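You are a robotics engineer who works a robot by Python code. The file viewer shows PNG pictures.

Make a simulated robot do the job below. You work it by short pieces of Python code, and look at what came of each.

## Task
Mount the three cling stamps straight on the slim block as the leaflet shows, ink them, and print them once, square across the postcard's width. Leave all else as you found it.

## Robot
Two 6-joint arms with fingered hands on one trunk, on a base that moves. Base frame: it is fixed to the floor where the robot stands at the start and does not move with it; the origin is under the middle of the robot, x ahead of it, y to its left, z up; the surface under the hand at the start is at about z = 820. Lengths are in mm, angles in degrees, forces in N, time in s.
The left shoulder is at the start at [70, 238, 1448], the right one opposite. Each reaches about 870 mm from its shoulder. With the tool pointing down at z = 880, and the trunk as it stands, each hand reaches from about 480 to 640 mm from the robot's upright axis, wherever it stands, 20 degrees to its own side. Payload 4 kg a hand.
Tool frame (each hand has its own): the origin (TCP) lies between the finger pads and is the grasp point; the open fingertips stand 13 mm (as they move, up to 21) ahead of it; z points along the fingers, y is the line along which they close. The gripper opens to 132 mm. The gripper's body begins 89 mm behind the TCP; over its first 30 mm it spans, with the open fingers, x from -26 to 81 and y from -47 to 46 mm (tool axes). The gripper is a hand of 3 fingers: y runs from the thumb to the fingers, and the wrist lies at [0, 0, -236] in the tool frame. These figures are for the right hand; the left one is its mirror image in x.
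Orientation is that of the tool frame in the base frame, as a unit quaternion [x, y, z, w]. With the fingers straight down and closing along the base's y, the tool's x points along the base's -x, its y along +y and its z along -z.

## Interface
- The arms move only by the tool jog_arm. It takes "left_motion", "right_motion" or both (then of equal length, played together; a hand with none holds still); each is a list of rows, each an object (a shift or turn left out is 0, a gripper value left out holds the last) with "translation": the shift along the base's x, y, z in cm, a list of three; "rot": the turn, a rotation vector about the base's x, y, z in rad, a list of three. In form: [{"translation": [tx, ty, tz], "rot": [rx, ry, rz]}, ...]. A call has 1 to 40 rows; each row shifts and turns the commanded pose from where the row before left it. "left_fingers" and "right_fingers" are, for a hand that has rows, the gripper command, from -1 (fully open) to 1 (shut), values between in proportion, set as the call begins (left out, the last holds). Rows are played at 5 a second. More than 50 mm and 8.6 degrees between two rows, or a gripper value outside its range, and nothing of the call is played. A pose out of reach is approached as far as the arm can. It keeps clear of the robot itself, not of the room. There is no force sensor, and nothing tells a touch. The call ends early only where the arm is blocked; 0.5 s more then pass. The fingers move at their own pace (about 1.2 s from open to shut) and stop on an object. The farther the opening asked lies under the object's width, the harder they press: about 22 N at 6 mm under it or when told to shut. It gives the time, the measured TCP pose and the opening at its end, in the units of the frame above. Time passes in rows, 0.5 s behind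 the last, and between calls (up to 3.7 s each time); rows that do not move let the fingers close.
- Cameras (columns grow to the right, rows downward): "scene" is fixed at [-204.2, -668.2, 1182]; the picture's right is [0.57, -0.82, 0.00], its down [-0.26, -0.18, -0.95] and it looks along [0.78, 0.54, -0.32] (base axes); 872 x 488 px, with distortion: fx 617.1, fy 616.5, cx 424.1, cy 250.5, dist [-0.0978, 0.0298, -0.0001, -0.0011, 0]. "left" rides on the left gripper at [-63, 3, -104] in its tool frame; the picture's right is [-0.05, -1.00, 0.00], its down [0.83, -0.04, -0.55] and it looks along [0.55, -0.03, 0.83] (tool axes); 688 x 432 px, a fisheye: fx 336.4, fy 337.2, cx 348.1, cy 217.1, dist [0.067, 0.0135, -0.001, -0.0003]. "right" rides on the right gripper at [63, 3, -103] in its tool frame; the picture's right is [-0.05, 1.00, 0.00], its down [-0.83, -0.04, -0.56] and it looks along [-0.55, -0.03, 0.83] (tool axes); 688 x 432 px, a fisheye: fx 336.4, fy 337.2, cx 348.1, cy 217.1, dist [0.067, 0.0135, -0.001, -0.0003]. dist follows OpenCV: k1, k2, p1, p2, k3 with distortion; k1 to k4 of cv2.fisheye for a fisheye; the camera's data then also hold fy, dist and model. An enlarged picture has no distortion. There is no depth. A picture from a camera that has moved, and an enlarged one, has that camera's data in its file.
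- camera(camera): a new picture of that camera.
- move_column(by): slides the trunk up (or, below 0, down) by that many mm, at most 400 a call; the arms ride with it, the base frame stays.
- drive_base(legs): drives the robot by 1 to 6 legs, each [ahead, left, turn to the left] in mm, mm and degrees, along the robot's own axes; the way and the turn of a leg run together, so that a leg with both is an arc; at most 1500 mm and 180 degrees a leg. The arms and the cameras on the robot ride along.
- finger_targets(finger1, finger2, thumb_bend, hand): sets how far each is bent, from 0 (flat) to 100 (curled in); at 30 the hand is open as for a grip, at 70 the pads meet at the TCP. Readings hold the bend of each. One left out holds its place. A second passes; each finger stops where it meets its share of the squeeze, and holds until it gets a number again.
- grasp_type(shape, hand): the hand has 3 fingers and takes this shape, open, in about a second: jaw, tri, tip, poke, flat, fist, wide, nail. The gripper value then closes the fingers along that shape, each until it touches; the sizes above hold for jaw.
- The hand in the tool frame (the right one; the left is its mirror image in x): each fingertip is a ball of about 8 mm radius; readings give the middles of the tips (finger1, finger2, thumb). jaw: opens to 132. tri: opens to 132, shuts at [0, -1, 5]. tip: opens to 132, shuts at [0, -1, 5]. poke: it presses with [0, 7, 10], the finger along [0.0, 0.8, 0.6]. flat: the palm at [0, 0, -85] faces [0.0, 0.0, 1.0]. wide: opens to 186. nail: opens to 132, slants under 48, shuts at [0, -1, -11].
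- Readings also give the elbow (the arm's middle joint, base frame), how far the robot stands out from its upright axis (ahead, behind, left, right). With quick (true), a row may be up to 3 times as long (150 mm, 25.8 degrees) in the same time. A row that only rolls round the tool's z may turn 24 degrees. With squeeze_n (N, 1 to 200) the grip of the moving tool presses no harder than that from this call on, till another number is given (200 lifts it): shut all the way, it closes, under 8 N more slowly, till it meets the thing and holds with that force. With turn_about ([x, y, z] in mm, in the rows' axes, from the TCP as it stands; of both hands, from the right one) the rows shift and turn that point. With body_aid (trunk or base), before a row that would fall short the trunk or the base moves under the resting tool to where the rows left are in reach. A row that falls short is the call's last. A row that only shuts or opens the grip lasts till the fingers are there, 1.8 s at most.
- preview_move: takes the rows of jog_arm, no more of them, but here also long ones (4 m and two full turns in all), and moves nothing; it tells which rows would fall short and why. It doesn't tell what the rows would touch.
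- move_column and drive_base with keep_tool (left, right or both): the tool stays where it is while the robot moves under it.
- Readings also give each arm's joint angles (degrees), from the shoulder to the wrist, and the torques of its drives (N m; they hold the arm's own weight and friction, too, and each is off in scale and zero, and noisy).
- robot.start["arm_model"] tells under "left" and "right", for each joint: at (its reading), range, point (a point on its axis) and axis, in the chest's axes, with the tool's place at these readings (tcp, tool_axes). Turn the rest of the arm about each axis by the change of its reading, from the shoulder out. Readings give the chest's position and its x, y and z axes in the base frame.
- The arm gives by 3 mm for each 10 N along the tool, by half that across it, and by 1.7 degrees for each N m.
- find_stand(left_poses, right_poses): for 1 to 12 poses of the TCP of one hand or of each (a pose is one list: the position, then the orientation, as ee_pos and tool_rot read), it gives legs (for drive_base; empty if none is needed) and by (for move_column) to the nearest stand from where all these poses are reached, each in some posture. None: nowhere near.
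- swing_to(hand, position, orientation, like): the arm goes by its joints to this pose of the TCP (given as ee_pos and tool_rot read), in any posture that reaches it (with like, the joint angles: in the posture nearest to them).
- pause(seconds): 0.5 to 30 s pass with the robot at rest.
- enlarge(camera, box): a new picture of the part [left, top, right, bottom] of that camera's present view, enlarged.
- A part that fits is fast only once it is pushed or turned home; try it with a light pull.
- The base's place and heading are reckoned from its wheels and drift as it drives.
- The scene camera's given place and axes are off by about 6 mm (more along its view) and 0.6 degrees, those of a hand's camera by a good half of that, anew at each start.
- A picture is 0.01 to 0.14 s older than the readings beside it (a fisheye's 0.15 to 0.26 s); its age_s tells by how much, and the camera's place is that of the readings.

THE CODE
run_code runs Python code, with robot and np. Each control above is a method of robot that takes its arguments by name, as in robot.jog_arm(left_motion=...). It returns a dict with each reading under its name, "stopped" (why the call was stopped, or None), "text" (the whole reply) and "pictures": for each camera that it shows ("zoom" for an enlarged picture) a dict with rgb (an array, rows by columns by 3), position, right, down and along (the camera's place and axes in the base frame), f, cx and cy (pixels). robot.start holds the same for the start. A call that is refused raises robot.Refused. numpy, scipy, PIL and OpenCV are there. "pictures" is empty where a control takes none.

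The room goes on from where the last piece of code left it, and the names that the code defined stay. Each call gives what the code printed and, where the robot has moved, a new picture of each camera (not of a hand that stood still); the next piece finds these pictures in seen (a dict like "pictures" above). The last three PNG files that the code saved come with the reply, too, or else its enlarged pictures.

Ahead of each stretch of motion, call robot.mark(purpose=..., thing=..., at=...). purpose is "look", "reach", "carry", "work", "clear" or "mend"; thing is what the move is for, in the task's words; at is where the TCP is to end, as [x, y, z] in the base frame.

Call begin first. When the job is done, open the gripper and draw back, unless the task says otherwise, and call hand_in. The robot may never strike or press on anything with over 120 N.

Request:
begin()

```text
The code runs in /workdir/runs/start0.
time_s: 0.0
left_ee_pos: [545.6, 235.8, 961.4]
left_tool_rot: [0.0, 1.0, 0.001, -0.001]
left_width: 132.1
left_shape: jaw
left_bend: [30.0, 30.0, 30.0]
left_fingertips: [[-11.0, 73.6, 4.3], [11.8, 74.5, 5.5], [-0.2, -74.3, 3.9]]
left_joint angles: [23.8, 0.0, 0.0, 77.3, 0.0, -101.1, 90.0]
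left_joint torques: [13.5, 0.37, 2.11, 7.55, -0.16, 0.01, -0.16]
left_elbow: [226.3, 237.8, 1169.0]
right_ee_pos: [312.7, -380.6, 1043.9]
right_tool_rot: [0.0, 1.0, 0.0, -0.001]
right_width: 132.0
right_shape: jaw
right_bend: [30.0, 30.0, 30.0]
right_fingertips: [[12.0, 73.9, 4.8], [-12.2, 74.1, 4.7], [-0.4, -74.7, 3.3]]
right_joint angles: [-32.0, 84.2, 0.0, 129.6, 64.4, -69.2, -47.3]
right_joint torques: [4.88, 8.65, 0.87, 2.51, -0.05, 0.0, 0.01]
right_elbow: [78.4, -558.3, 1402.9]
trunk travel left (down, up): [-894.0, 46.0]
robot x, y, heading: [-2.4, -1.0, 0.1]
stands out: [632.0, 235.0, 320.0, 630.0]
chest position: [3.3, -1.5, 1448.0]
chest axes: [[1.0, 0.0, -0.002], [0.0, 1.0, 0.0009], [0.002, -0.0009, 1.0]]
at 0 s; pictures: scene, right, left
```

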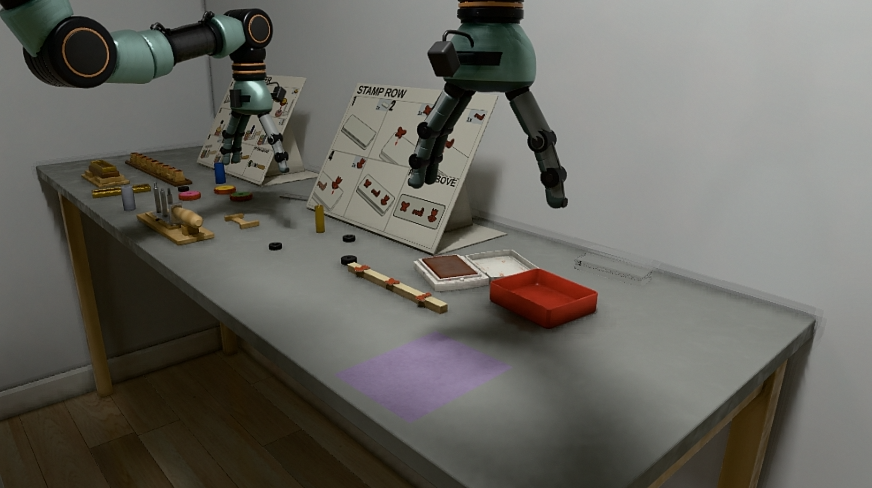

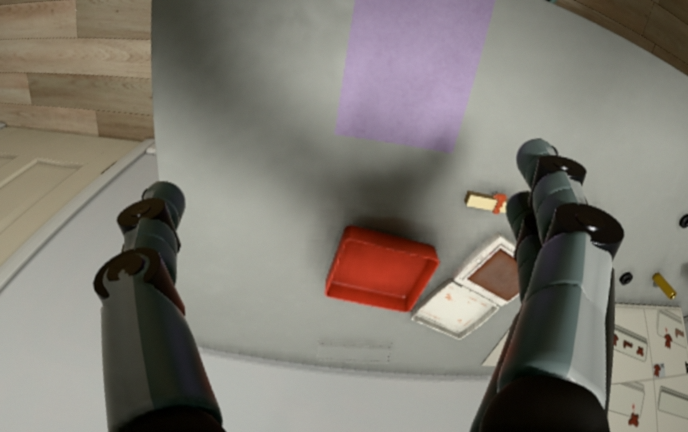

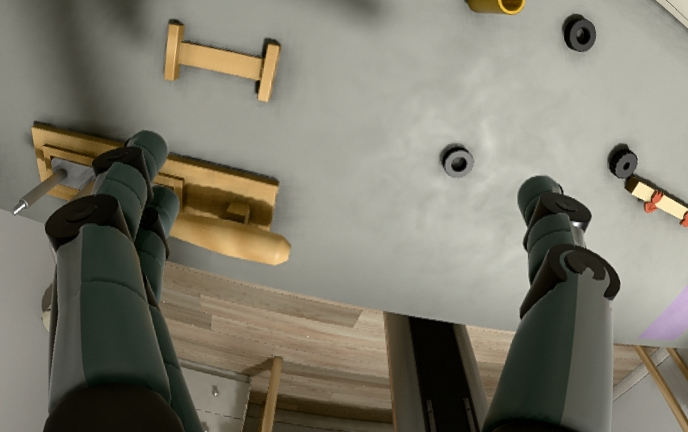

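```python
from PIL import Image
def save(p,name,scale=1):
    im=Image.fromarray(p['rgb'])
    if scale!=1: im=im.resize((int(im.width*scale),int(im.height*scale)),Image.LANCZOS)
    im.save(name)
def zoom(cam,box,name=None):
    r=robot.enlarge(camera=cam,box=box); p=r['pictures']['zoom']
    if name: save(p,name)
    return p
Z={}
Z['leaf']=zoom('scene',[300,75,510,260],'a.png')
Z['stick']=zoom('scene',[330,245,460,325],'b.png')
Z['block']=zoom('scene',[555,235,675,300],'c.png')
print({k:(v if k!='rgb' else v.shape) for k,v in Z['leaf'].items()})
print(robot.start.keys()); print(robot.start['arm_model'])
for c,p in robot.start['pictures'].items(): print(c,{k:v for k,v in p.items() if k!='rgb'})
```

```text
{'position': array([-204.2, -668.2, 1182. ]), 'right': array([ 0.574 , -0.8189,  0.    ]), 'down': array([-0.2579, -0.1808, -0.9491]), 'along': array([ 0.7772,  0.5448, -0.315 ]), 'f': 1605.9, 'cx': 486.2, 'cy': 462.3, 'age_s': 0.091, 'rgb': (487, 872, 3)}
dict_keys(['stopped', 'text', 'time_s', 'left_ee_pos', 'left_tool_rot', 'left_width', 'left_shape', 'left_bend', 'left_fingertips', 'left_joint angles', 'left_joint torques', 'left_elbow', 'right_ee_pos', 'right_tool_rot', 'right_width', 'right_shape', 'right_bend', 'right_fingertips', 'right_joint angles', 'right_joint torques', 'right_elbow', 'trunk travel left (down, up)', 'robot x, y, heading', 'stands out', 'chest position', 'chest axes', 'pictures', 'arm_model'])
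{'left': {'at': [23.83, 0.0, 0.0, 77.35, 0.0, -101.12, 90.01], 'range': [[-66.0, 170.0], [-23.0, 147.0], [0.0, 0.0], [2.0, 144.0], [-164.0, 164.0], [-115.0, 115.0], [-172.0, 172.0]], 'point': [[67.0, 169.2, 0.4], [67.0, 239.0, 0.3], [106.1, 239.0, -87.5], [224.5, 238.8, -280.4], [329.4, 238.8, -290.0], [539.7, 238.8, -248.0], [539.9, 238.8, -303.0]], 'axis': [[0.0, -1.0, 0.0009], [0.9139, 0.0004, 0.4059], [0.0, 0.0, 0.0], [0.0, -1.0, 0.0009], [-0.9806, -0.0002, -0.1959], [0.0, -1.0, 0.0009], [-0.0031, 0.0009, 1.0]], 'slides': [False, False, False, False, False, False, False], 'tcp': [540.4, 238.6, -484.3], 'tool_axes': [[-1.0, -0.0002, -0.0031], [-0.0002, 1.0, -0.0009], [0.0031, -0.0009, -1.0]]}, 'right': {'at': [-32.02, 84.24, 0.0, 129.61, 64.39, -69.22, -47.28], 'range': [[-66.0, 170.0], [-23.0, 147.0], [0.0, 0.0], [2.0, 144.0], [-164.0, 164.0], [-115.0, 115.0], [-172.0, 172.0]], 'point': [[67.0, -166.5, 0.7], [67.0, -236.3, 0.8], [61.9, -332.0, -7.3], [75.4, -555.3, -42.0], [159.8, -514.2, -89.7], [307.4, -378.2, -165.6], [307.6, -378.3, -220.5]], 'axis': [[0.0, -1.0, 0.0009], [-0.8489, 0.0005, 0.5285], [0.0, 0.0, 0.0], [0.5258, -0.0996, 0.8447], [0.6878, 0.634, -0.3535], [0.6785, -0.7346, 0.0028], [0.0029, -0.0011, -1.0]], 'slides': [False, False, False, False, False, False, False], 'tcp': [308.1, -378.5, -401.9], 'tool_axes': [[-1.0, -0.0001, -0.0029], [0.0, 1.0, -0.0011], [0.0029, -0.0011, -1.0]]}}
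scene {'position': array([-204.2, -668.2, 1182. ]), 'right': array([ 0.574 , -0.8189,  0.    ]), 'down': array([-0.2579, -0.1808, -0.9491]), 'along': array([ 0.7772,  0.5448, -0.315 ]), 'f': 617.1, 'cx': 424.1, 'cy': 250.5, 'fy': 616.5, 'dist': array([-0.0978,  0.0298, -0.0001, -0.0011,  0.    ]), 'model': 'radial', 'age_s': 0.091}
right {'position': array([ 247.7, -378. , 1145.7]), 'right': array([ 5.100e-02,  9.987e-01, -1.000e-04]), 'down': array([ 0.8313, -0.0423,  0.5541]), 'along': array([ 0.5534, -0.0284, -0.8324]), 'f': 336.4, 'cx': 348.1, 'cy': 217.1, 'fy': 337.2, 'dist': array([ 0.067 ,  0.0135, -0.001 , -0.0003]), 'model': 'fisheye', 'age_s': 0.215}
left {'position': array([ 606.1,  239.9, 1064.5]), 'right': array([ 0.0524, -0.9986, -0.    ]), 'down': array([-0.8302, -0.0435,  0.5558]), 'along': array([-0.5551, -0.029 , -0.8313]), 'f': 336.4, 'cx': 348.1, 'cy': 217.1, 'fy': 337.2, 'dist': array([ 0.067 ,  0.0135, -0.001 , -0.0003]), 'model': 'fisheye', 'age_s': 0.196}
at 0 s; pictures: a.png, b.png, c.png
```

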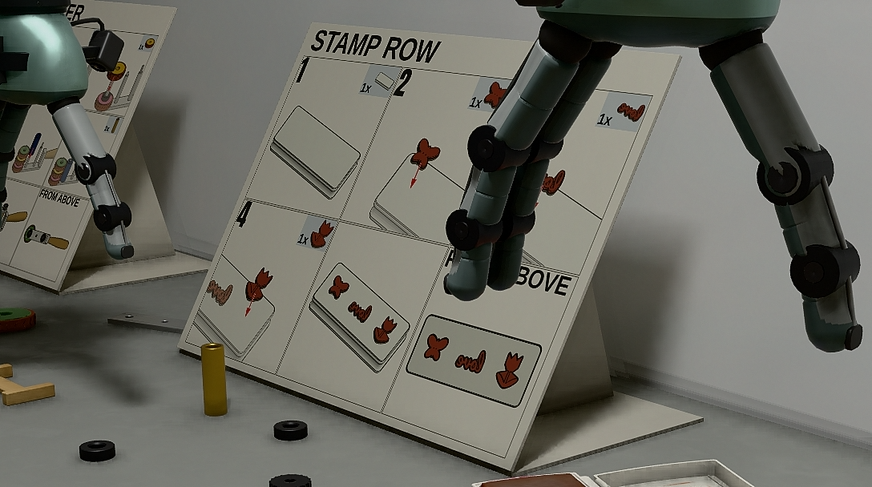

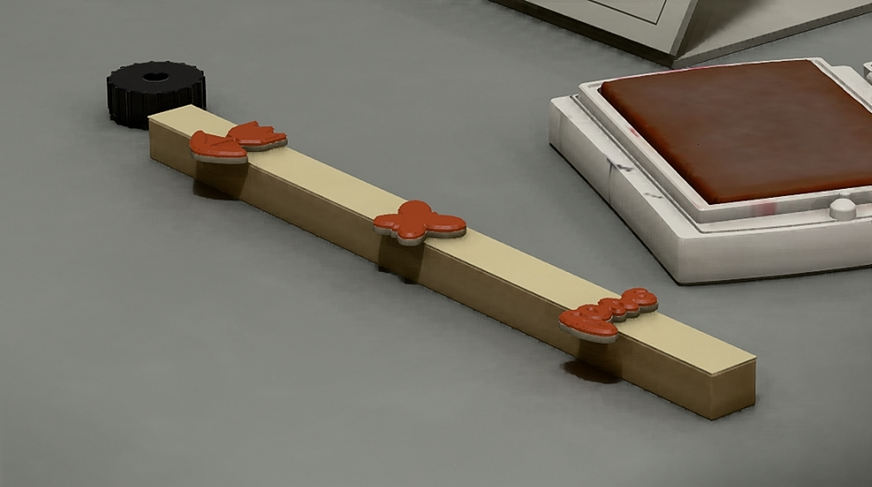

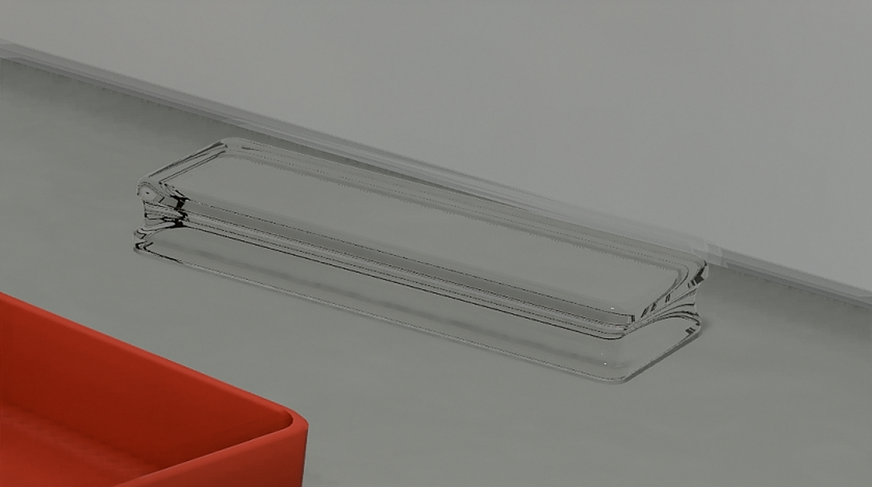

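```python
Z['above']=zoom('scene',[385,185,455,235],'a.png')
Z['pad']=zoom('scene',[405,240,610,340],'b.png')
Z['card']=zoom('scene',[325,320,520,430],'c.png')
```

```text
at 0 s; pictures: a.png, b.png, c.png
```

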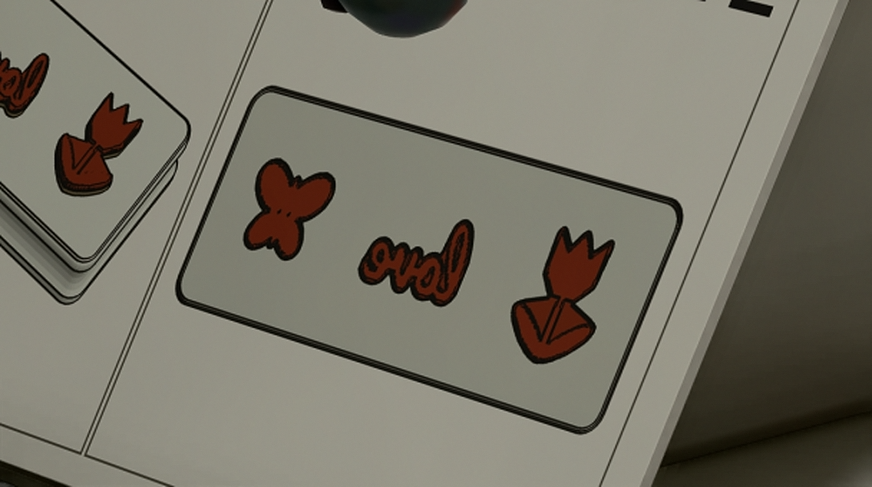

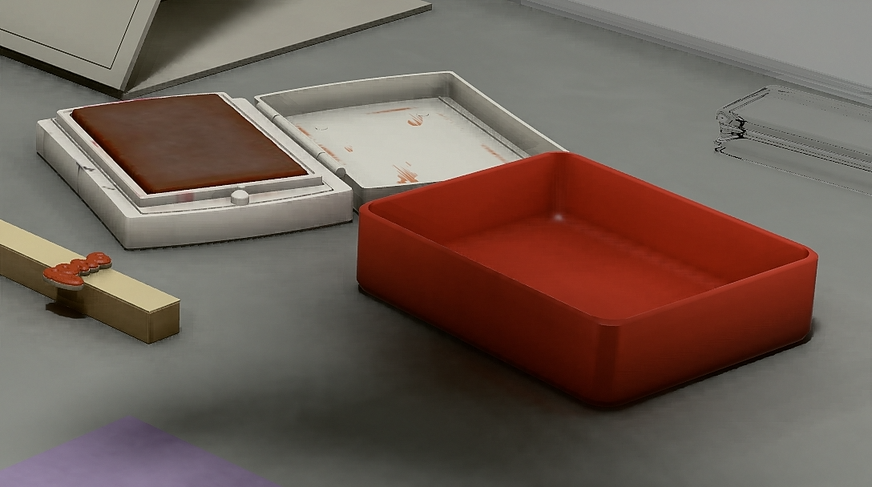

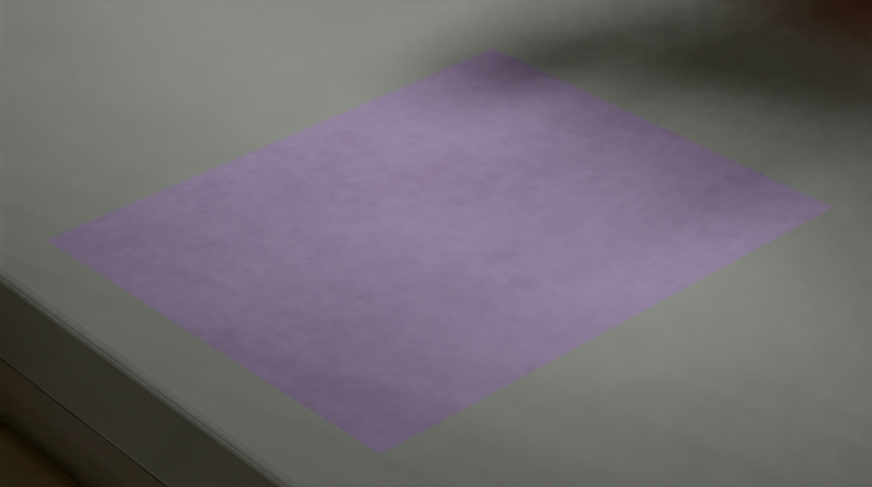

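```python
Z['r1']=zoom('right',[290,310,430,385],'a.png')
Z['r2']=zoom('right',[400,170,540,350],'b.png')
Z['l1']=zoom('left',[590,135,688,235],'c.png')
```

```text
at 0 s; pictures: a.png, b.png, c.png
```

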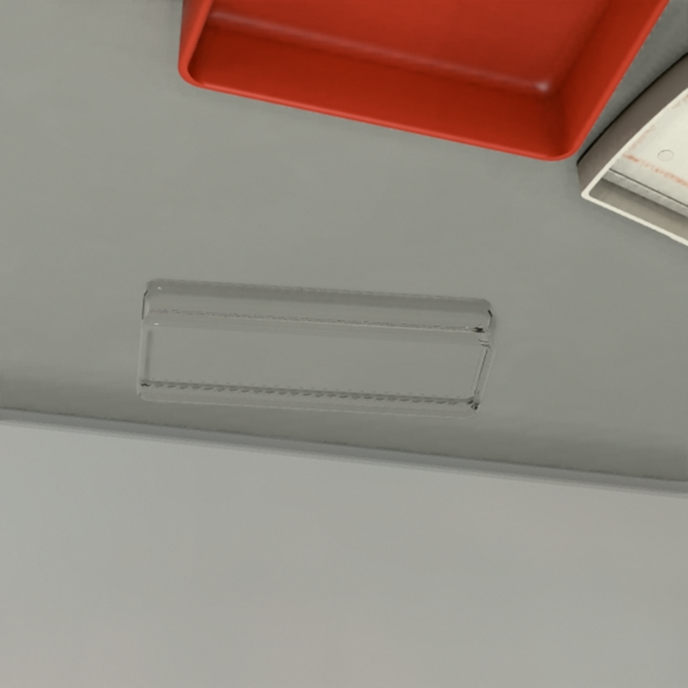

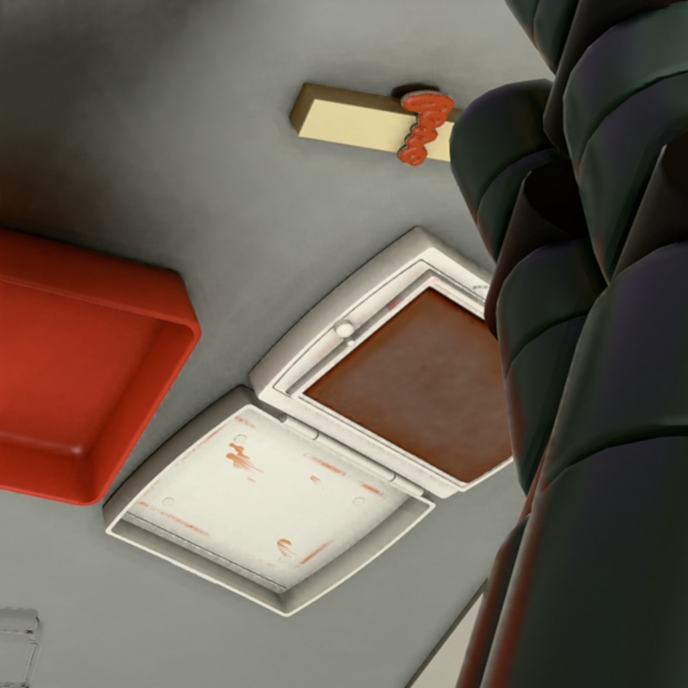

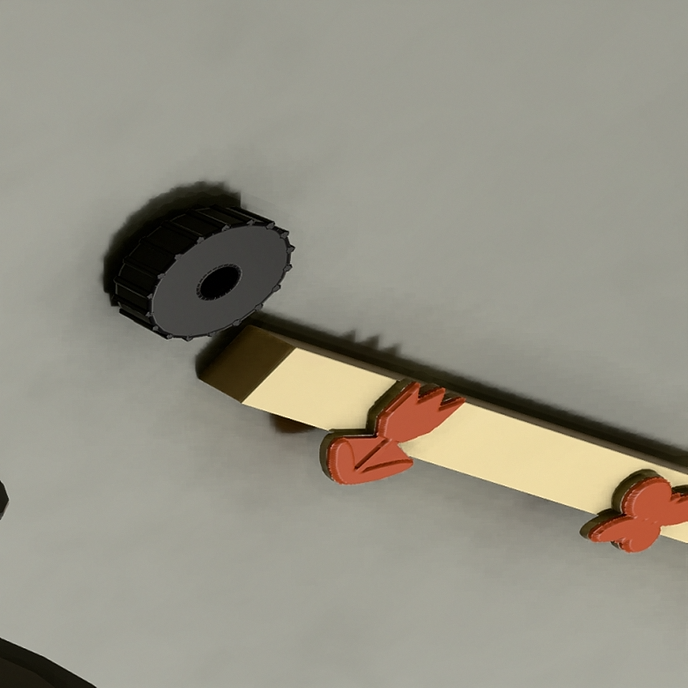

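```python
import cv2
from scipy.spatial.transform import Rotation as Rot
np.set_printoptions(precision=2,suppress=True,linewidth=160)
def axes(p):
    R=np.array([p['right'],p['down'],p['along']],float).T
    u,s,vt=np.linalg.svd(R); return u@vt
def ray(p,uv):
    fy=p.get('fy',p['f'])
    m=p.get('model')
    if m=='fisheye':
        K=np.array([[p['f'],0,p['cx']],[0,fy,p['cy']],[0,0,1.]])
        x,y=cv2.fisheye.undistortPoints(np.array([[uv]],float),K,np.array(p['dist'],float)).ravel()
    elif m=='radial':
        K=np.array([[p['f'],0,p['cx']],[0,fy,p['cy']],[0,0,1.]])
        x,y=cv2.undistortPoints(np.array([[uv]],float),K,np.array(p['dist'],float)).ravel()
    else:
        x,y=(uv[0]-p['cx'])/p['f'],(uv[1]-p['cy'])/fy
    d=axes(p)@np.array([x,y,1.]); return np.array(p['position'],float),d/np.linalg.norm(d)
def onz(p,uv,z):
    o,d=ray(p,uv); return o+d*(z-o[2])/d[2]
def proj(p,X):
    X=np.atleast_2d(np.array(X,float)); c=(X-np.array(p['position']))@axes(p)
    fy=p.get('fy',p['f']); m=p.get('model')
    K=np.array([[p['f'],0,p['cx']],[0,fy,p['cy']],[0,0,1.]])
    if m=='fisheye':
        return cv2.fisheye.projectPoints(c.reshape(-1,1,3),np.zeros(3),np.zeros(3),K,np.array(p['dist'],float))[0].reshape(-1,2)
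    if m=='radial':
        return cv2.projectPoints(c.reshape(-1,1,3),np.zeros(3),np.zeros(3),K,np.array(p['dist'],float))[0].reshape(-1,2)
    return np.c_[c[:,0]/c[:,2]*p['f']+p['cx'],c[:,1]/c[:,2]*fy+p['cy']]
def tri(*obs):
    A=np.zeros((3,3));b=np.zeros(3);rs=[]
    for p,uv in obs:
        o,d=ray(p,uv);M=np.eye(3)-np.outer(d,d);A+=M;b+=M@o;rs.append((o,M))
    X=np.linalg.solve(A,b)
    return X,np.array([np.linalg.norm(M@(X-o)) for o,M in rs])
print({k:(v if k!='rgb' else v.shape) for k,v in Z['r2'].items()})
S=robot.start['pictures']
print('stick end near', tri((Z['stick'],(713,375)),(Z['r2'],(315,98))))
print('stick end far', tri((Z['stick'],(756,357)),(Z['r2'],(299,136))))
print('stick end bottom', tri((Z['stick'],(713,419)),(Z['r2'],(305,83))))
print('stick L near', tri((Z['stick'],(149,117)),(Z['l1'],(243,403))))
print('stick L far', tri((Z['stick'],(192,104)),(Z['l1'],(296,347))))
print('card', tri((Z['card'],(496,48)),(S['right'],(455,153))), tri((Z['card'],(832,207)),(S['right'],(336,134))))
for uv in [(496,48),(832,207),(381,455),(47,241)]: print(onz(Z['card'],uv,820))
print('pad', tri((Z['pad'],(308,174)),(Z['r2'],(303,393))), tri((Z['pad'],(148,193)),(Z['r2'],(430,288))),tri((Z['pad'],(218,94)),(Z['r2'],(467,483))))
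print('block', tri((Z['block'],(620,382)),(Z['r1'],(150,280))), tri((Z['block'],(135,250)),(Z['r1'],(490,300))))
print('block top', tri((Z['block'],(622,335)),(Z['r1'],(146,320))), tri((Z['block'],(138,192)),(Z['r1'],(492,340))),tri((Z['block'],(228,138)),(Z['r1'],(476,416))),tri((Z['block'],(708,260)),(Z['r1'],(138,398))))
```

```text
{'position': array([ 247.7, -378. , 1145.7]), 'right': array([ 0.05,  1.  , -0.  ]), 'down': array([ 0.83, -0.04,  0.55]), 'along': array([ 0.55, -0.03, -0.83]), 'f': 1136.5, 'cx': -116.2, 'cy': 174.5, 'age_s': 0.215, 'rgb': (688, 688, 3)}
stick end near (array([ 418.49, -259.65,  857.11]), array([1.29, 1.29]))
stick end far (array([ 431.  , -262.6 ,  857.68]), array([1.29, 1.29]))
stick end bottom (array([ 419.6 , -259.03,  846.16]), array([1.29, 1.29]))
stick L near (array([498.15, -24.79, 845.2 ]), array([0.6, 0.6]))
stick L far (array([511.64, -27.66, 845.37]), array([0.15, 0.15]))
card (array([ 378.22, -278.65,  843.14]), array([0.03, 0.03])) (array([ 356.87, -396.12,  838.8 ]), array([1.17, 1.17]))
[ 418.01 -252.08  820.  ]
[ 388.75 -381.98  820.  ]
[ 224.96 -349.99  820.  ]
[ 252.66 -219.61  820.  ]
pad (array([ 528.06, -250.85,  867.64]), array([0.05, 0.05])) (array([ 484.08, -215.89,  866.67]), array([1.75, 1.75])) (array([ 568.95, -188.91,  873.34]), array([0.47, 0.47]))
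block (array([ 669.38, -445.49,  841.51]), array([4.94, 4.94])) (array([ 674.7 , -336.95,  847.68]), array([3.96, 3.96]))
block top (array([ 672.79, -445.21,  852.  ]), array([3.18, 3.18])) (array([ 673.72, -337.51,  862.02]), array([3.34, 3.34])) (array([ 712.56, -342.42,  864.09]), array([4.39, 4.39])) (array([ 706.93, -451.57,  858.5 ]), array([4.68, 4.68]))
at 0 s; pictures: none, as the robot has not moved
```

```python
for z in (820,835):
    print(z,[onz(S['scene'],uv,z)[:2] for uv in [(37,166),(200,272),(350,392),(480,486),(815,319),(630,486),(500,228)]])
    print(' right cam',[onz(S['right'],uv,z)[:2] for uv in [(152,10),(156,150),(200,345),(330,368),(480,378),(560,5),(686,72),(336,134),(455,153),(356,2),(493,2)]])
    print(' left cam',[onz(S['left'],uv,z)[:2] for uv in [(180,265),(385,311),(500,330),(686,348)]])
Z['lf1']=zoom('scene',[335,80,425,160],'a.png')
Z['lf2']=zoom('scene',[305,150,410,230],'b.png')
Z['lf3']=zoom('right',[600,290,688,432],'c.png')
```

```text
820 [array([ 681.56, 1548.94]), array([374.59, 203.57]), array([ 235.11, -260.32]), array([ 182.68, -456.65]), array([ 755.46, -682.29]), array([ 255.74, -566.27]), array([903.16, -86.38])]
 right cam [array([ 218.28, -563.83]), array([ 363.04, -599.99]), array([ 721.53, -664.39]), array([ 786.69, -438.08]), array([ 862.92, -145.24]), array([ 230.51, -173.17]), array([276.95,  25.39]), array([ 362.8, -396.2]), array([ 388.18, -271.02]), array([ 237.18, -370.52]), array([ 234.86, -244.32])]
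 left cam [array([373.39, 404.3 ]), array([320.44, 184.04]), array([282.04,  30.85]), array([ 162.96, -463.76])]
835 [array([ 644.86, 1457.07]), array([350.61, 167.44]), array([ 216.91, -277.22]), array([ 166.65, -465.42]), array([ 715.7 , -681.71]), array([ 236.68, -570.5 ]), array([ 857.27, -110.49])]
 right cam [array([ 219.64, -555.28]), array([ 357.73, -589.77]), array([ 699.71, -651.2 ]), array([ 761.86, -435.32]), array([ 834.58, -155.96]), array([ 231.3, -182.6]), array([275.61,   6.81]), array([ 357.5 , -395.37]), array([ 381.71, -275.95]), array([ 237.66, -370.87]), array([ 235.46, -250.48])]
 left cam [array([387.67, 394.21]), array([337.97, 187.47]), array([301.92,  43.68]), array([ 190.14, -420.59])]
at 0 s; pictures: a.png, b.png, c.png
```

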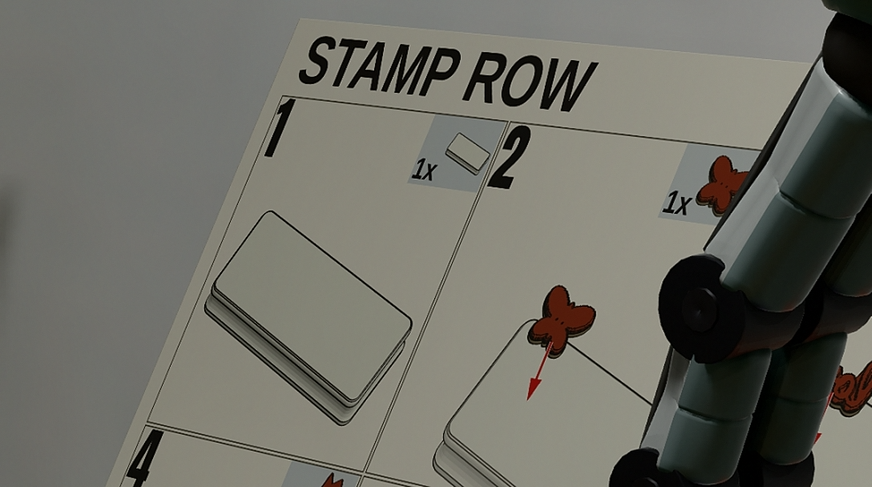

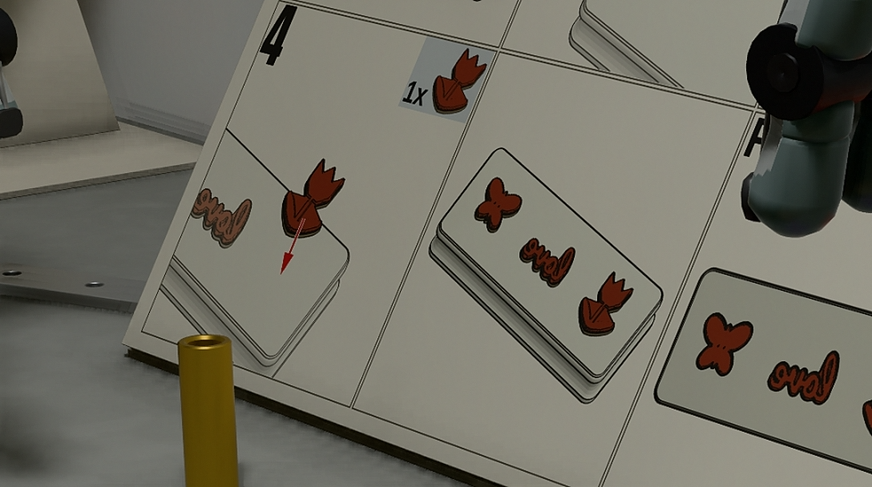

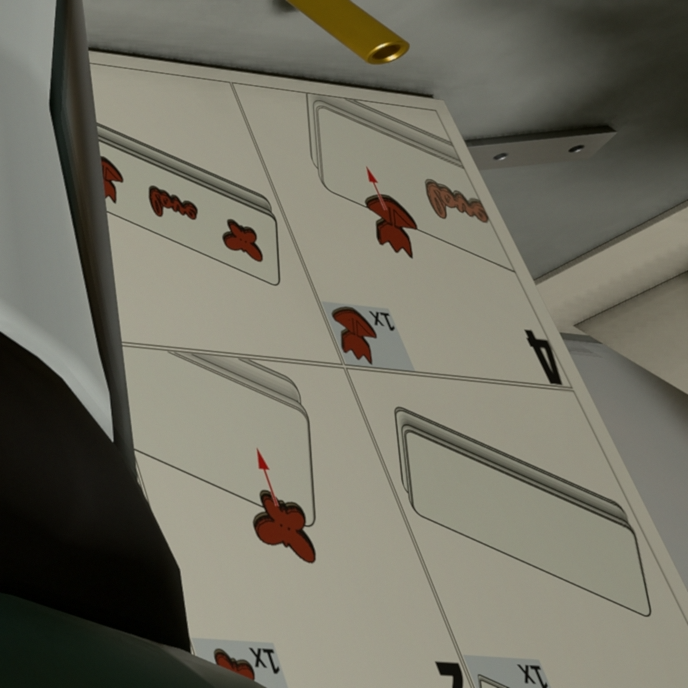

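```python
from scipy.optimize import least_squares
from scipy import ndimage as ndi
p=Z['above']; g=p['rgb'].astype(float).mean(2)
def fitline_dark(g,a,b,w=7,n=40):
    a=np.array(a,float);b=np.array(b,float);t=(b-a)/np.linalg.norm(b-a);nn=np.array([-t[1],t[0]]);pts=[]
    for s in np.linspace(0,1,n):
        c=a+(b-a)*s; k=np.arange(-w,w+.1,.25); q=c+k[:,None]*nn
        v=ndi.map_coordinates(g,[q[:,1],q[:,0]],order=1); wt=np.clip(v.max()*0.75-v,0,None)
        if wt.sum()>0: pts.append(c+nn*(wt@k/wt.sum()))
    pts=np.array(pts);m=pts.mean(0);d=np.linalg.svd(pts-m)[2][0]
    return np.cross([*m,1],[*(m+d),1])
L=[fitline_dark(g,(290,92),(655,194)),fitline_dark(g,(676,235),(604,415)),fitline_dark(g,(565,426),(200,309)),fitline_dark(g,(183,275),(249,112))]
C=[np.cross(L[i-1],L[i]) for i in range(4)];C=np.array([c[:2]/c[2] for c in C]);print(C)
rays=np.array([ray(p,c)[1] for c in C])
# parallelogram: a*r0 + c*r2 = b*r1 + d*r3
k=np.linalg.solve(np.c_[rays[1],-rays[2],rays[3]],rays[0]);P=np.array([rays[0],k[0]*rays[1],k[1]*rays[2],k[2]*rays[3]])
e1=P[1]-P[0];e2=P[3]-P[0];asp=np.linalg.norm(e1)/np.linalg.norm(e2);print('aspect',asp,'angle',np.degrees(np.arccos(e1@e2/np.linalg.norm(e1)/np.linalg.norm(e2))))
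Wd=1000;Hd=Wd/asp
H=cv2.getPerspectiveTransform(C.astype('f4'),np.array([[20,20],[20+Wd,20],[20+Wd,20+Hd],[20,20+Hd]],'f4'))
leaf=cv2.warpPerspective(p['rgb'],H,(Wd+40,int(Hd)+40),flags=cv2.INTER_CUBIC)
Image.fromarray(np.clip(leaf*1.5,0,255).astype('u1')).save('a.png')
m=(leaf.astype(float)[...,1]<70); lab,n=ndi.label(m)
for i,s in enumerate(ndi.find_objects(lab)):
    a=(lab==i+1)
    if a.sum()>3000 and s[1].stop-s[1].start<400:
        cy,cx=ndi.center_of_mass(a); print('bbox',s[1].start-20-Wd/2,s[1].stop-20-Wd/2,s[0].start-20-Hd/2,s[0].stop-20-Hd/2,'centroid',cx-20-Wd/2,cy-20-Hd/2)
```

```text
[[258.59  84.3 ]
 [686.61 205.57]
 [592.78 435.21]
 [171.24 296.85]]
aspect 2.7105303045415168 angle 90.19700225476836
bbox 235.0 421.0 -108.46574796166112 109.53425203833888 centroid 327.7642930774721 4.27321009083272
bbox -421.0 -233.0 -80.46574796166112 74.53425203833888 centroid -327.407416166107 -7.315201681568425
bbox -117.0 113.0 -71.46574796166112 70.53425203833888 centroid 13.266397629750713 18.368181339524
at 0 s; pictures: a.png
```

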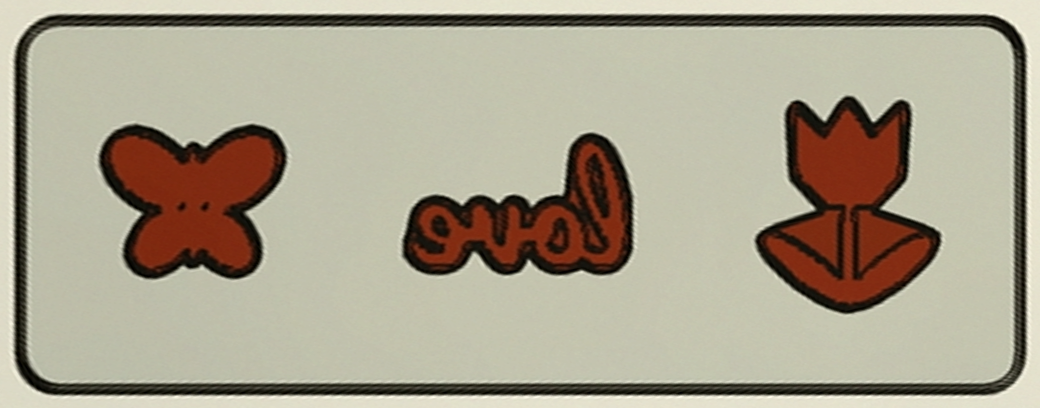

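```python
AM=robot.start['arm_model']
IDX=[0,1,3,4,5,6]
def fk(hand,q,pts=False):
    m=AM[hand];R=np.eye(3);t=np.zeros(3);P=[]
    for i in range(7):
        p0=np.array(m['point'][i]);P.append(R@p0+t)
        if i==2: continue
        a=np.array(m['axis'][i]);a=a/np.linalg.norm(a)
        Ri=Rot.from_rotvec(a*np.radians(q[i]-m['at'][i])).as_matrix()
        t=R@(p0-Ri@p0)+t;R=R@Ri
    out=(R@np.array(m['tcp'])+t,R@np.array(m['tool_axes']).T)
    return out+(np.array(P),) if pts else out
def ik(hand,pos,R,q0):
    rg=np.array(AM[hand]['range'])[IDX]
    def full(x):
        q=np.zeros(7);q[IDX]=x;return q
    def f(x):
        p,Rr=fk(hand,full(x));return np.r_[p-pos,200*Rot.from_matrix(Rr@R.T).as_rotvec()]
    x0=np.clip(np.array(q0)[IDX],rg[:,0]+.01,rg[:,1]-.01)
    s=least_squares(f,x0,bounds=(rg[:,0],rg[:,1]),max_nfev=60)
    return full(s.x),np.linalg.norm(s.fun)
def Rz(a): return Rot.from_euler('z',a,degrees=True).as_matrix()
RD=np.diag([-1.,1,-1])
def down(yaw): return Rz(yaw)@RD
def tochest(pos,R,stand):
    x,y,h,zc=stand
    return Rz(-h)@(np.array(pos,float)-np.array([x,y,zc]))-np.array([5.5,0,0]),Rz(-h)@R
qR0=robot.start['right_joint angles'];qL0=robot.start['left_joint angles']
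def test(hand,pos,R,stand,q0=None):
    p,Rr=tochest(pos,R,stand)
    best=None
    seeds=[q0] if q0 is not None else [qR0,[20,20,0,80,20,-90,-80],[0,50,0,110,50,-80,-60]] if hand=='right' else [qL0,[-32,84,0,129,-64,-69,47],[0,50,0,110,-50,-80,60]]
    for s in seeds:
        q,e=ik(hand,p,Rr,s)
        if best is None or e<best[1]-.1: best=(q,e)
        if e<.1: break
    return best
for zc in (1448,1370,1290):
    print('chest',zc)
    for y in (100,0,-100,-240,-350,-450):
        row=''
        for x in range(200,760,50):
            q,e=test('right',[x,y,850],down(0),(0,0,0,zc))
            row+=(f'{q[5]:5.0f}' if e<.5 else '    .')
        print(f'{y:5d}',row)
print('     ',''.join(f'{x:5d}' for x in range(200,760,50)))
```

```text
chest 1448
  100     .    .    .    .    .    .    .    .    .    .    .    .
    0     .    .    .    .    .    .    .    .    .    .    .    .
 -100     .    .    .    .  -84  -83  -81  -75    .    .    .    .
 -240   -78  -83  -86  -88  -88  -87  -84  -79    .    .    .    .
 -350   -70  -76  -81  -84  -85  -84  -82  -76    .    .    .    .
 -450   -56  -64  -71  -76  -79  -79  -76  -65    .    .    .    .
chest 1370
  100     .    .    .    .    .    .    .    .    .    .    .    .
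    0     .    .    .    .    .    .    .    .    .    .    .    .
 -100     .    .    .    .    .  -96  -95  -91  -83    .    .    .
 -240   -91  -96 -100 -102 -102 -101  -99  -94  -88    .    .    .
 -350   -72  -82  -89  -94  -97  -97  -96  -92  -85    .    .    .
 -450     .  -52  -71  -81  -88  -91  -90  -86  -74    .    .    .
chest 1290
  100     .    .    .    .    .    .    .    .    .    .    .    .
    0     .    .    .    .    .    .    .    .    .    .    .    .
 -100     .    .    .    .    .    . -107 -104  -99  -87    .    .
 -240     . -112    .    .    .    . -112 -108 -102  -93    .    .
 -350     .  -64  -91 -103 -108 -110 -109 -106 -100  -89    .    .
 -450     .    .    .  -78  -94 -100 -102 -100  -94    .    .    .
        200  250  300  350  400  450  500  550  600  650  700  750
at 0 s; pictures: none, as the robot has not moved
```

```python
Z['col']=zoom('left',[360,290,520,432],'a.png')
for uv in [(385,313),(391,430),(408,316),(422,430),(455,323),(470,430),(468,325),(490,400)]:
    o,d=ray(S['left'],uv); print(uv,'y at x=100,50,0,-50,-100:',[ (o+d*(x-o[0])/d[0])[1:].round() for x in (100,50,0,-50,-100)])
def pose(p,R): return list(map(float,p))+list(map(float,Rot.from_matrix(R).as_quat()))
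print(robot.find_stand(right_poses=[pose([495,-52,850],down(-19)),pose([438,-228,850],down(-19)),pose([690,-395,850],down(0))])['text'])
print(robot.find_stand(right_poses=[pose([690,-395,850],down(0))])['text'])
print(robot.find_stand(left_poses=[pose([527,-205,860],down(60)),pose([297,-323,845],down(80))])['text'])
print(robot.find_stand(right_poses=[pose([527,-205,860],down(60)),pose([297,-323,845],down(80))])['text'])
```

```text
(385, 313) y at x=100,50,0,-50,-100: [array([141., 636.]), array([132., 594.]), array([122., 552.]), array([112., 510.]), array([102., 467.])]
(391, 430) y at x=100,50,0,-50,-100: [array([149., 870.]), array([141., 851.]), array([132., 831.]), array([123., 812.]), array([114., 793.])]
(408, 316) y at x=100,50,0,-50,-100: [array([ 96., 643.]), array([ 82., 602.]), array([ 68., 560.]), array([ 54., 519.]), array([ 40., 477.])]
(422, 430) y at x=100,50,0,-50,-100: [array([102., 872.]), array([ 89., 852.]), array([ 75., 833.]), array([ 61., 814.]), array([ 48., 795.])]
(455, 323) y at x=100,50,0,-50,-100: [array([  4., 662.]), array([-19., 622.]), array([-42., 582.]), array([-66., 542.]), array([-89., 502.])]
(470, 430) y at x=100,50,0,-50,-100: [array([ 26., 877.]), array([  5., 859.]), array([-16., 840.]), array([-37., 821.]), array([-58., 803.])]
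(468, 325) y at x=100,50,0,-50,-100: [array([-22., 667.]), array([-48., 628.]), array([-73., 589.]), array([-99., 550.]), array([-125.,  510.])]
(490, 400) y at x=100,50,0,-50,-100: [array([-21., 829.]), array([-46., 805.]), array([-72., 782.]), array([-98., 759.]), array([-123.,  735.])]
legs: [[150.0, 75.0, 0.0], [0.0, 0.0, 15.0]]
by: -100.0
legs: [[150.0, -75.0, 0.0]]
by: -200.0
legs: [[-75.0, -75.0, 0.0], [0.0, 0.0, -60.0]]
by: -100.0
legs: [[75.0, 0.0, 0.0]]
by: -100.0
at 0 s; pictures: scene, a.png
```

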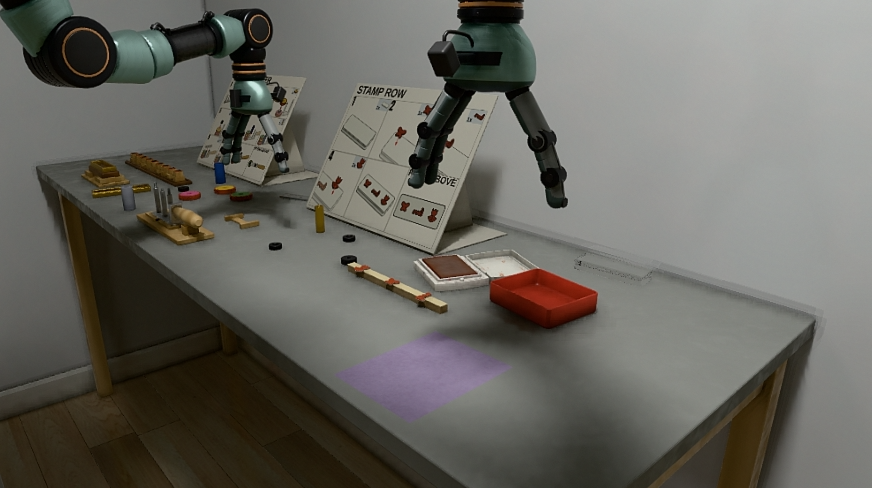

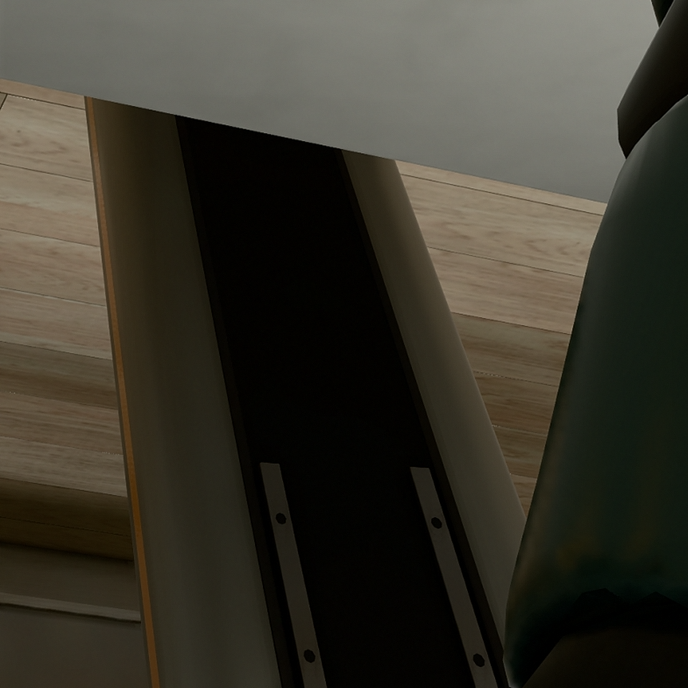

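```python
import time
cur=dict(robot.start)
def T(hand,r=None):
    r=r or cur
    return np.array(r[hand+'_ee_pos'],float),Rot.from_quat(r[hand+'_tool_rot']).as_matrix()
def prev(hand,poses):
    p,R=T(hand);rows=[]
    for p1,R1 in poses:
        rows.append({'translation':list((np.array(p1)-p)/10),'rot':list(Rot.from_matrix(R1@R.T).as_rotvec())});p,R=np.array(p1,float),R1
    return robot.preview_move(**{hand+'_motion':rows})
r=prev('right',[([300,-240,900],down(0)),([300,-240,850],down(0))]);print(r['text'])
r=prev('right',[([350,-120,900],down(0)),([350,-120,850],down(0))]);print(r['text'])
r=prev('right',[([400,-240,900],down(0)),([400,-90,900],down(0))]);print(r['text'])
r=prev('left',[([400,240,900],down(0)),([230,240,850],down(0))]);print(r['text'])
r=prev('left',[([400,240,900],down(0)),([300,130,850],down(0))]);print(r['text'])
print({k:v for k,v in r.items() if k not in('text','pictures')})
print('leaflet',[onz(S['scene'],uv,833) for uv in [(307,207),(435,254),(507,235),(198,162),(262,185)]])
```

```text
every row is in reach
right fingertips at the last pose, as now bent (base frame): [[286.0, -165.0, 846.0], [310.0, -165.0, 846.0], [298.0, -314.0, 847.0]]
right hand would fall short: row 1, 2 (row 1: the arm would meet the robot's body; short by 96.0 mm and 0.0 degrees; no clear posture reaches the last pose from here; it does with the base 0.0 mm ahead and 100.0 to the left; it does with the tool turned by [21.0, 21.0, 0.0] degrees about the base axes; with body_aid the robot looks for a place from which the rows are in reach)
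right fingertips at the last pose, as now bent (base frame): [[336.0, -45.0, 846.0], [360.0, -45.0, 846.0], [348.0, -194.0, 847.0]]
right hand would fall short: row 2 (row 2: the arm would meet the robot's body; short by 96.0 mm and 0.0 degrees; no clear posture reaches the last pose from here; it does with the base 0.0 mm ahead and 100.0 to the left; it does with the tool turned by [21.0, 21.0, 0.0] degrees about the base axes; with body_aid the robot looks for a place from which the rows are in reach)
right fingertips at the last pose, as now bent (base frame): [[386.0, -15.0, 896.0], [410.0, -15.0, 896.0], [398.0, -164.0, 897.0]]
every row is in reach
left fingertips at the last pose, as now bent (base frame): [[240.0, 316.0, 845.0], [216.0, 316.0, 845.0], [228.0, 167.0, 847.0]]
left hand would fall short: row 2 (row 2: the arm would meet the robot's body; short by 86.0 mm and 0.0 degrees; no clear posture reaches the last pose from here; it does with the base -71.0 mm ahead and -71.0 to the left; it does with the tool turned by [-15.0, 0.0, 0.0] degrees about the base axes; with body_aid the robot looks for a place from which the rows are in reach)
left fingertips at the last pose, as now bent (base frame): [[310.0, 206.0, 845.0], [286.0, 206.0, 845.0], [298.0, 57.0, 847.0]]
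{'stopped': None, 'left hand would fall short': "row 2 (row 2: the arm would meet the robot's body; short by 86.0 mm and 0.0 degrees; no clear posture reaches the last pose from here; it does with the base -71.0 mm ahead and -71.0 to the left; it does with the tool turned by [-15.0, 0.0, 0.0] degrees about the base axes; with body_aid the robot looks for a place from which the rows are in reach)", 'left fingertips at the last pose, as now bent (base frame)': [[310.0, 206.0, 845.0], [286.0, 206.0, 845.0], [298.0, 57.0, 847.0]]}
leaflet [array([762.29, 336.76, 833.  ]), array([651.9 , -91.61, 833.  ]), array([ 828.14, -141.73,  833.  ]), array([ 983.11, 1059.28,  833.  ]), array([863.58, 608.44, 833.  ])]
at 0 s; pictures: scene
```

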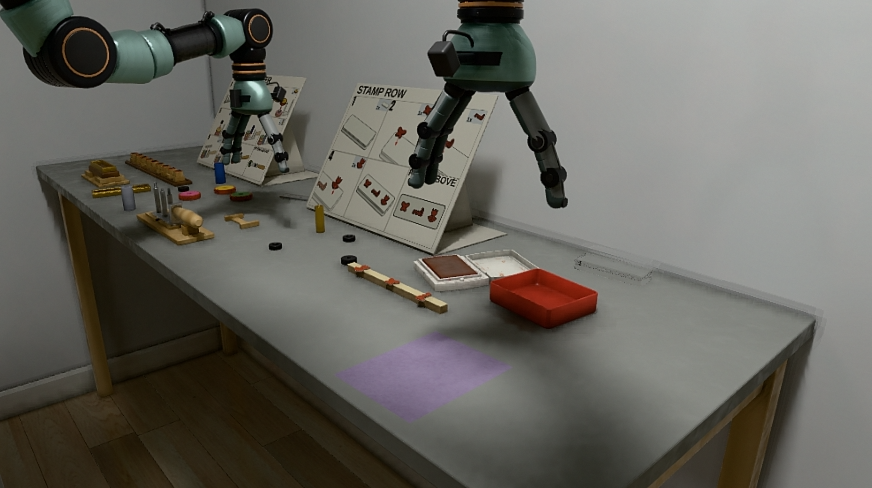

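```python
t0=time.time()
def ok(hand,p,R,via=None):
    s=1 if hand=='left' else -1
    r=prev(hand,[([480,s*240,p[2]],R),(p,R)])
    t=r['text']
    if 'every row is in reach' in t: return 'o'
    return 'b' if "robot's body" in t else '.'
xs=list(range(200,700,50))
for dz in (40,120):
    print('z',850+dz,xs)
    for y in (60,100,140,180,220,300,380,460):
        print(f'{y:4d}','  '.join(ok('left',[x,y,850+dz],down(0)) for x in xs))
print(time.time()-t0)
```

```text
z 890 [200, 250, 300, 350, 400, 450, 500, 550, 600, 650]
  60 b  b  b  b  b  b  b  b  .  .
 100 b  b  b  b  b  b  b  b  o  .
 140 b  b  b  b  b  b  b  o  o  .
 180 b  b  b  b  b  o  o  o  o  .
 220 o  o  o  o  o  o  o  o  o  .
 300 o  o  o  o  o  o  o  o  o  .
 380 o  o  o  o  o  o  o  o  o  .
 460 o  o  o  o  o  o  o  o  .  .
z 970 [200, 250, 300, 350, 400, 450, 500, 550, 600, 650]
  60 b  b  b  b  b  b  b  b  b  .
 100 b  b  b  b  b  b  b  b  o  o
 140 b  b  b  b  b  b  b  b  o  o
 180 b  b  b  b  b  b  o  o  o  o
 220 o  o  o  o  o  o  o  o  o  o
 300 o  o  o  o  o  o  o  o  o  o
 380 .  o  o  o  o  o  o  o  o  .
 460 .  .  o  o  o  o  o  o  o  .
44.106897592544556
at 0 s; pictures: scene
```

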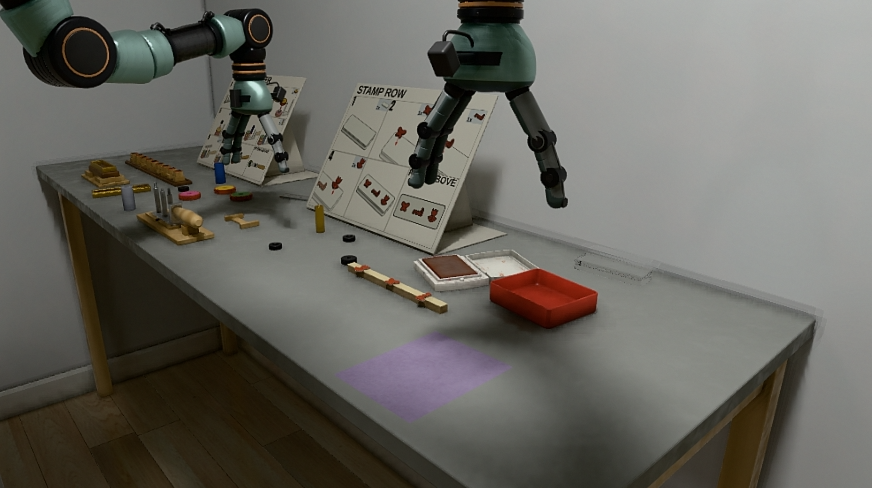

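```python
zoom('left',[560,290,688,432],'a.png')
zoom('left',[150,250,400,432],'b.png')
Z['l2']=zoom('left',[640,180,688,232],'c.png')
```

```text
at 0 s; pictures: a.png, b.png, c.png
```

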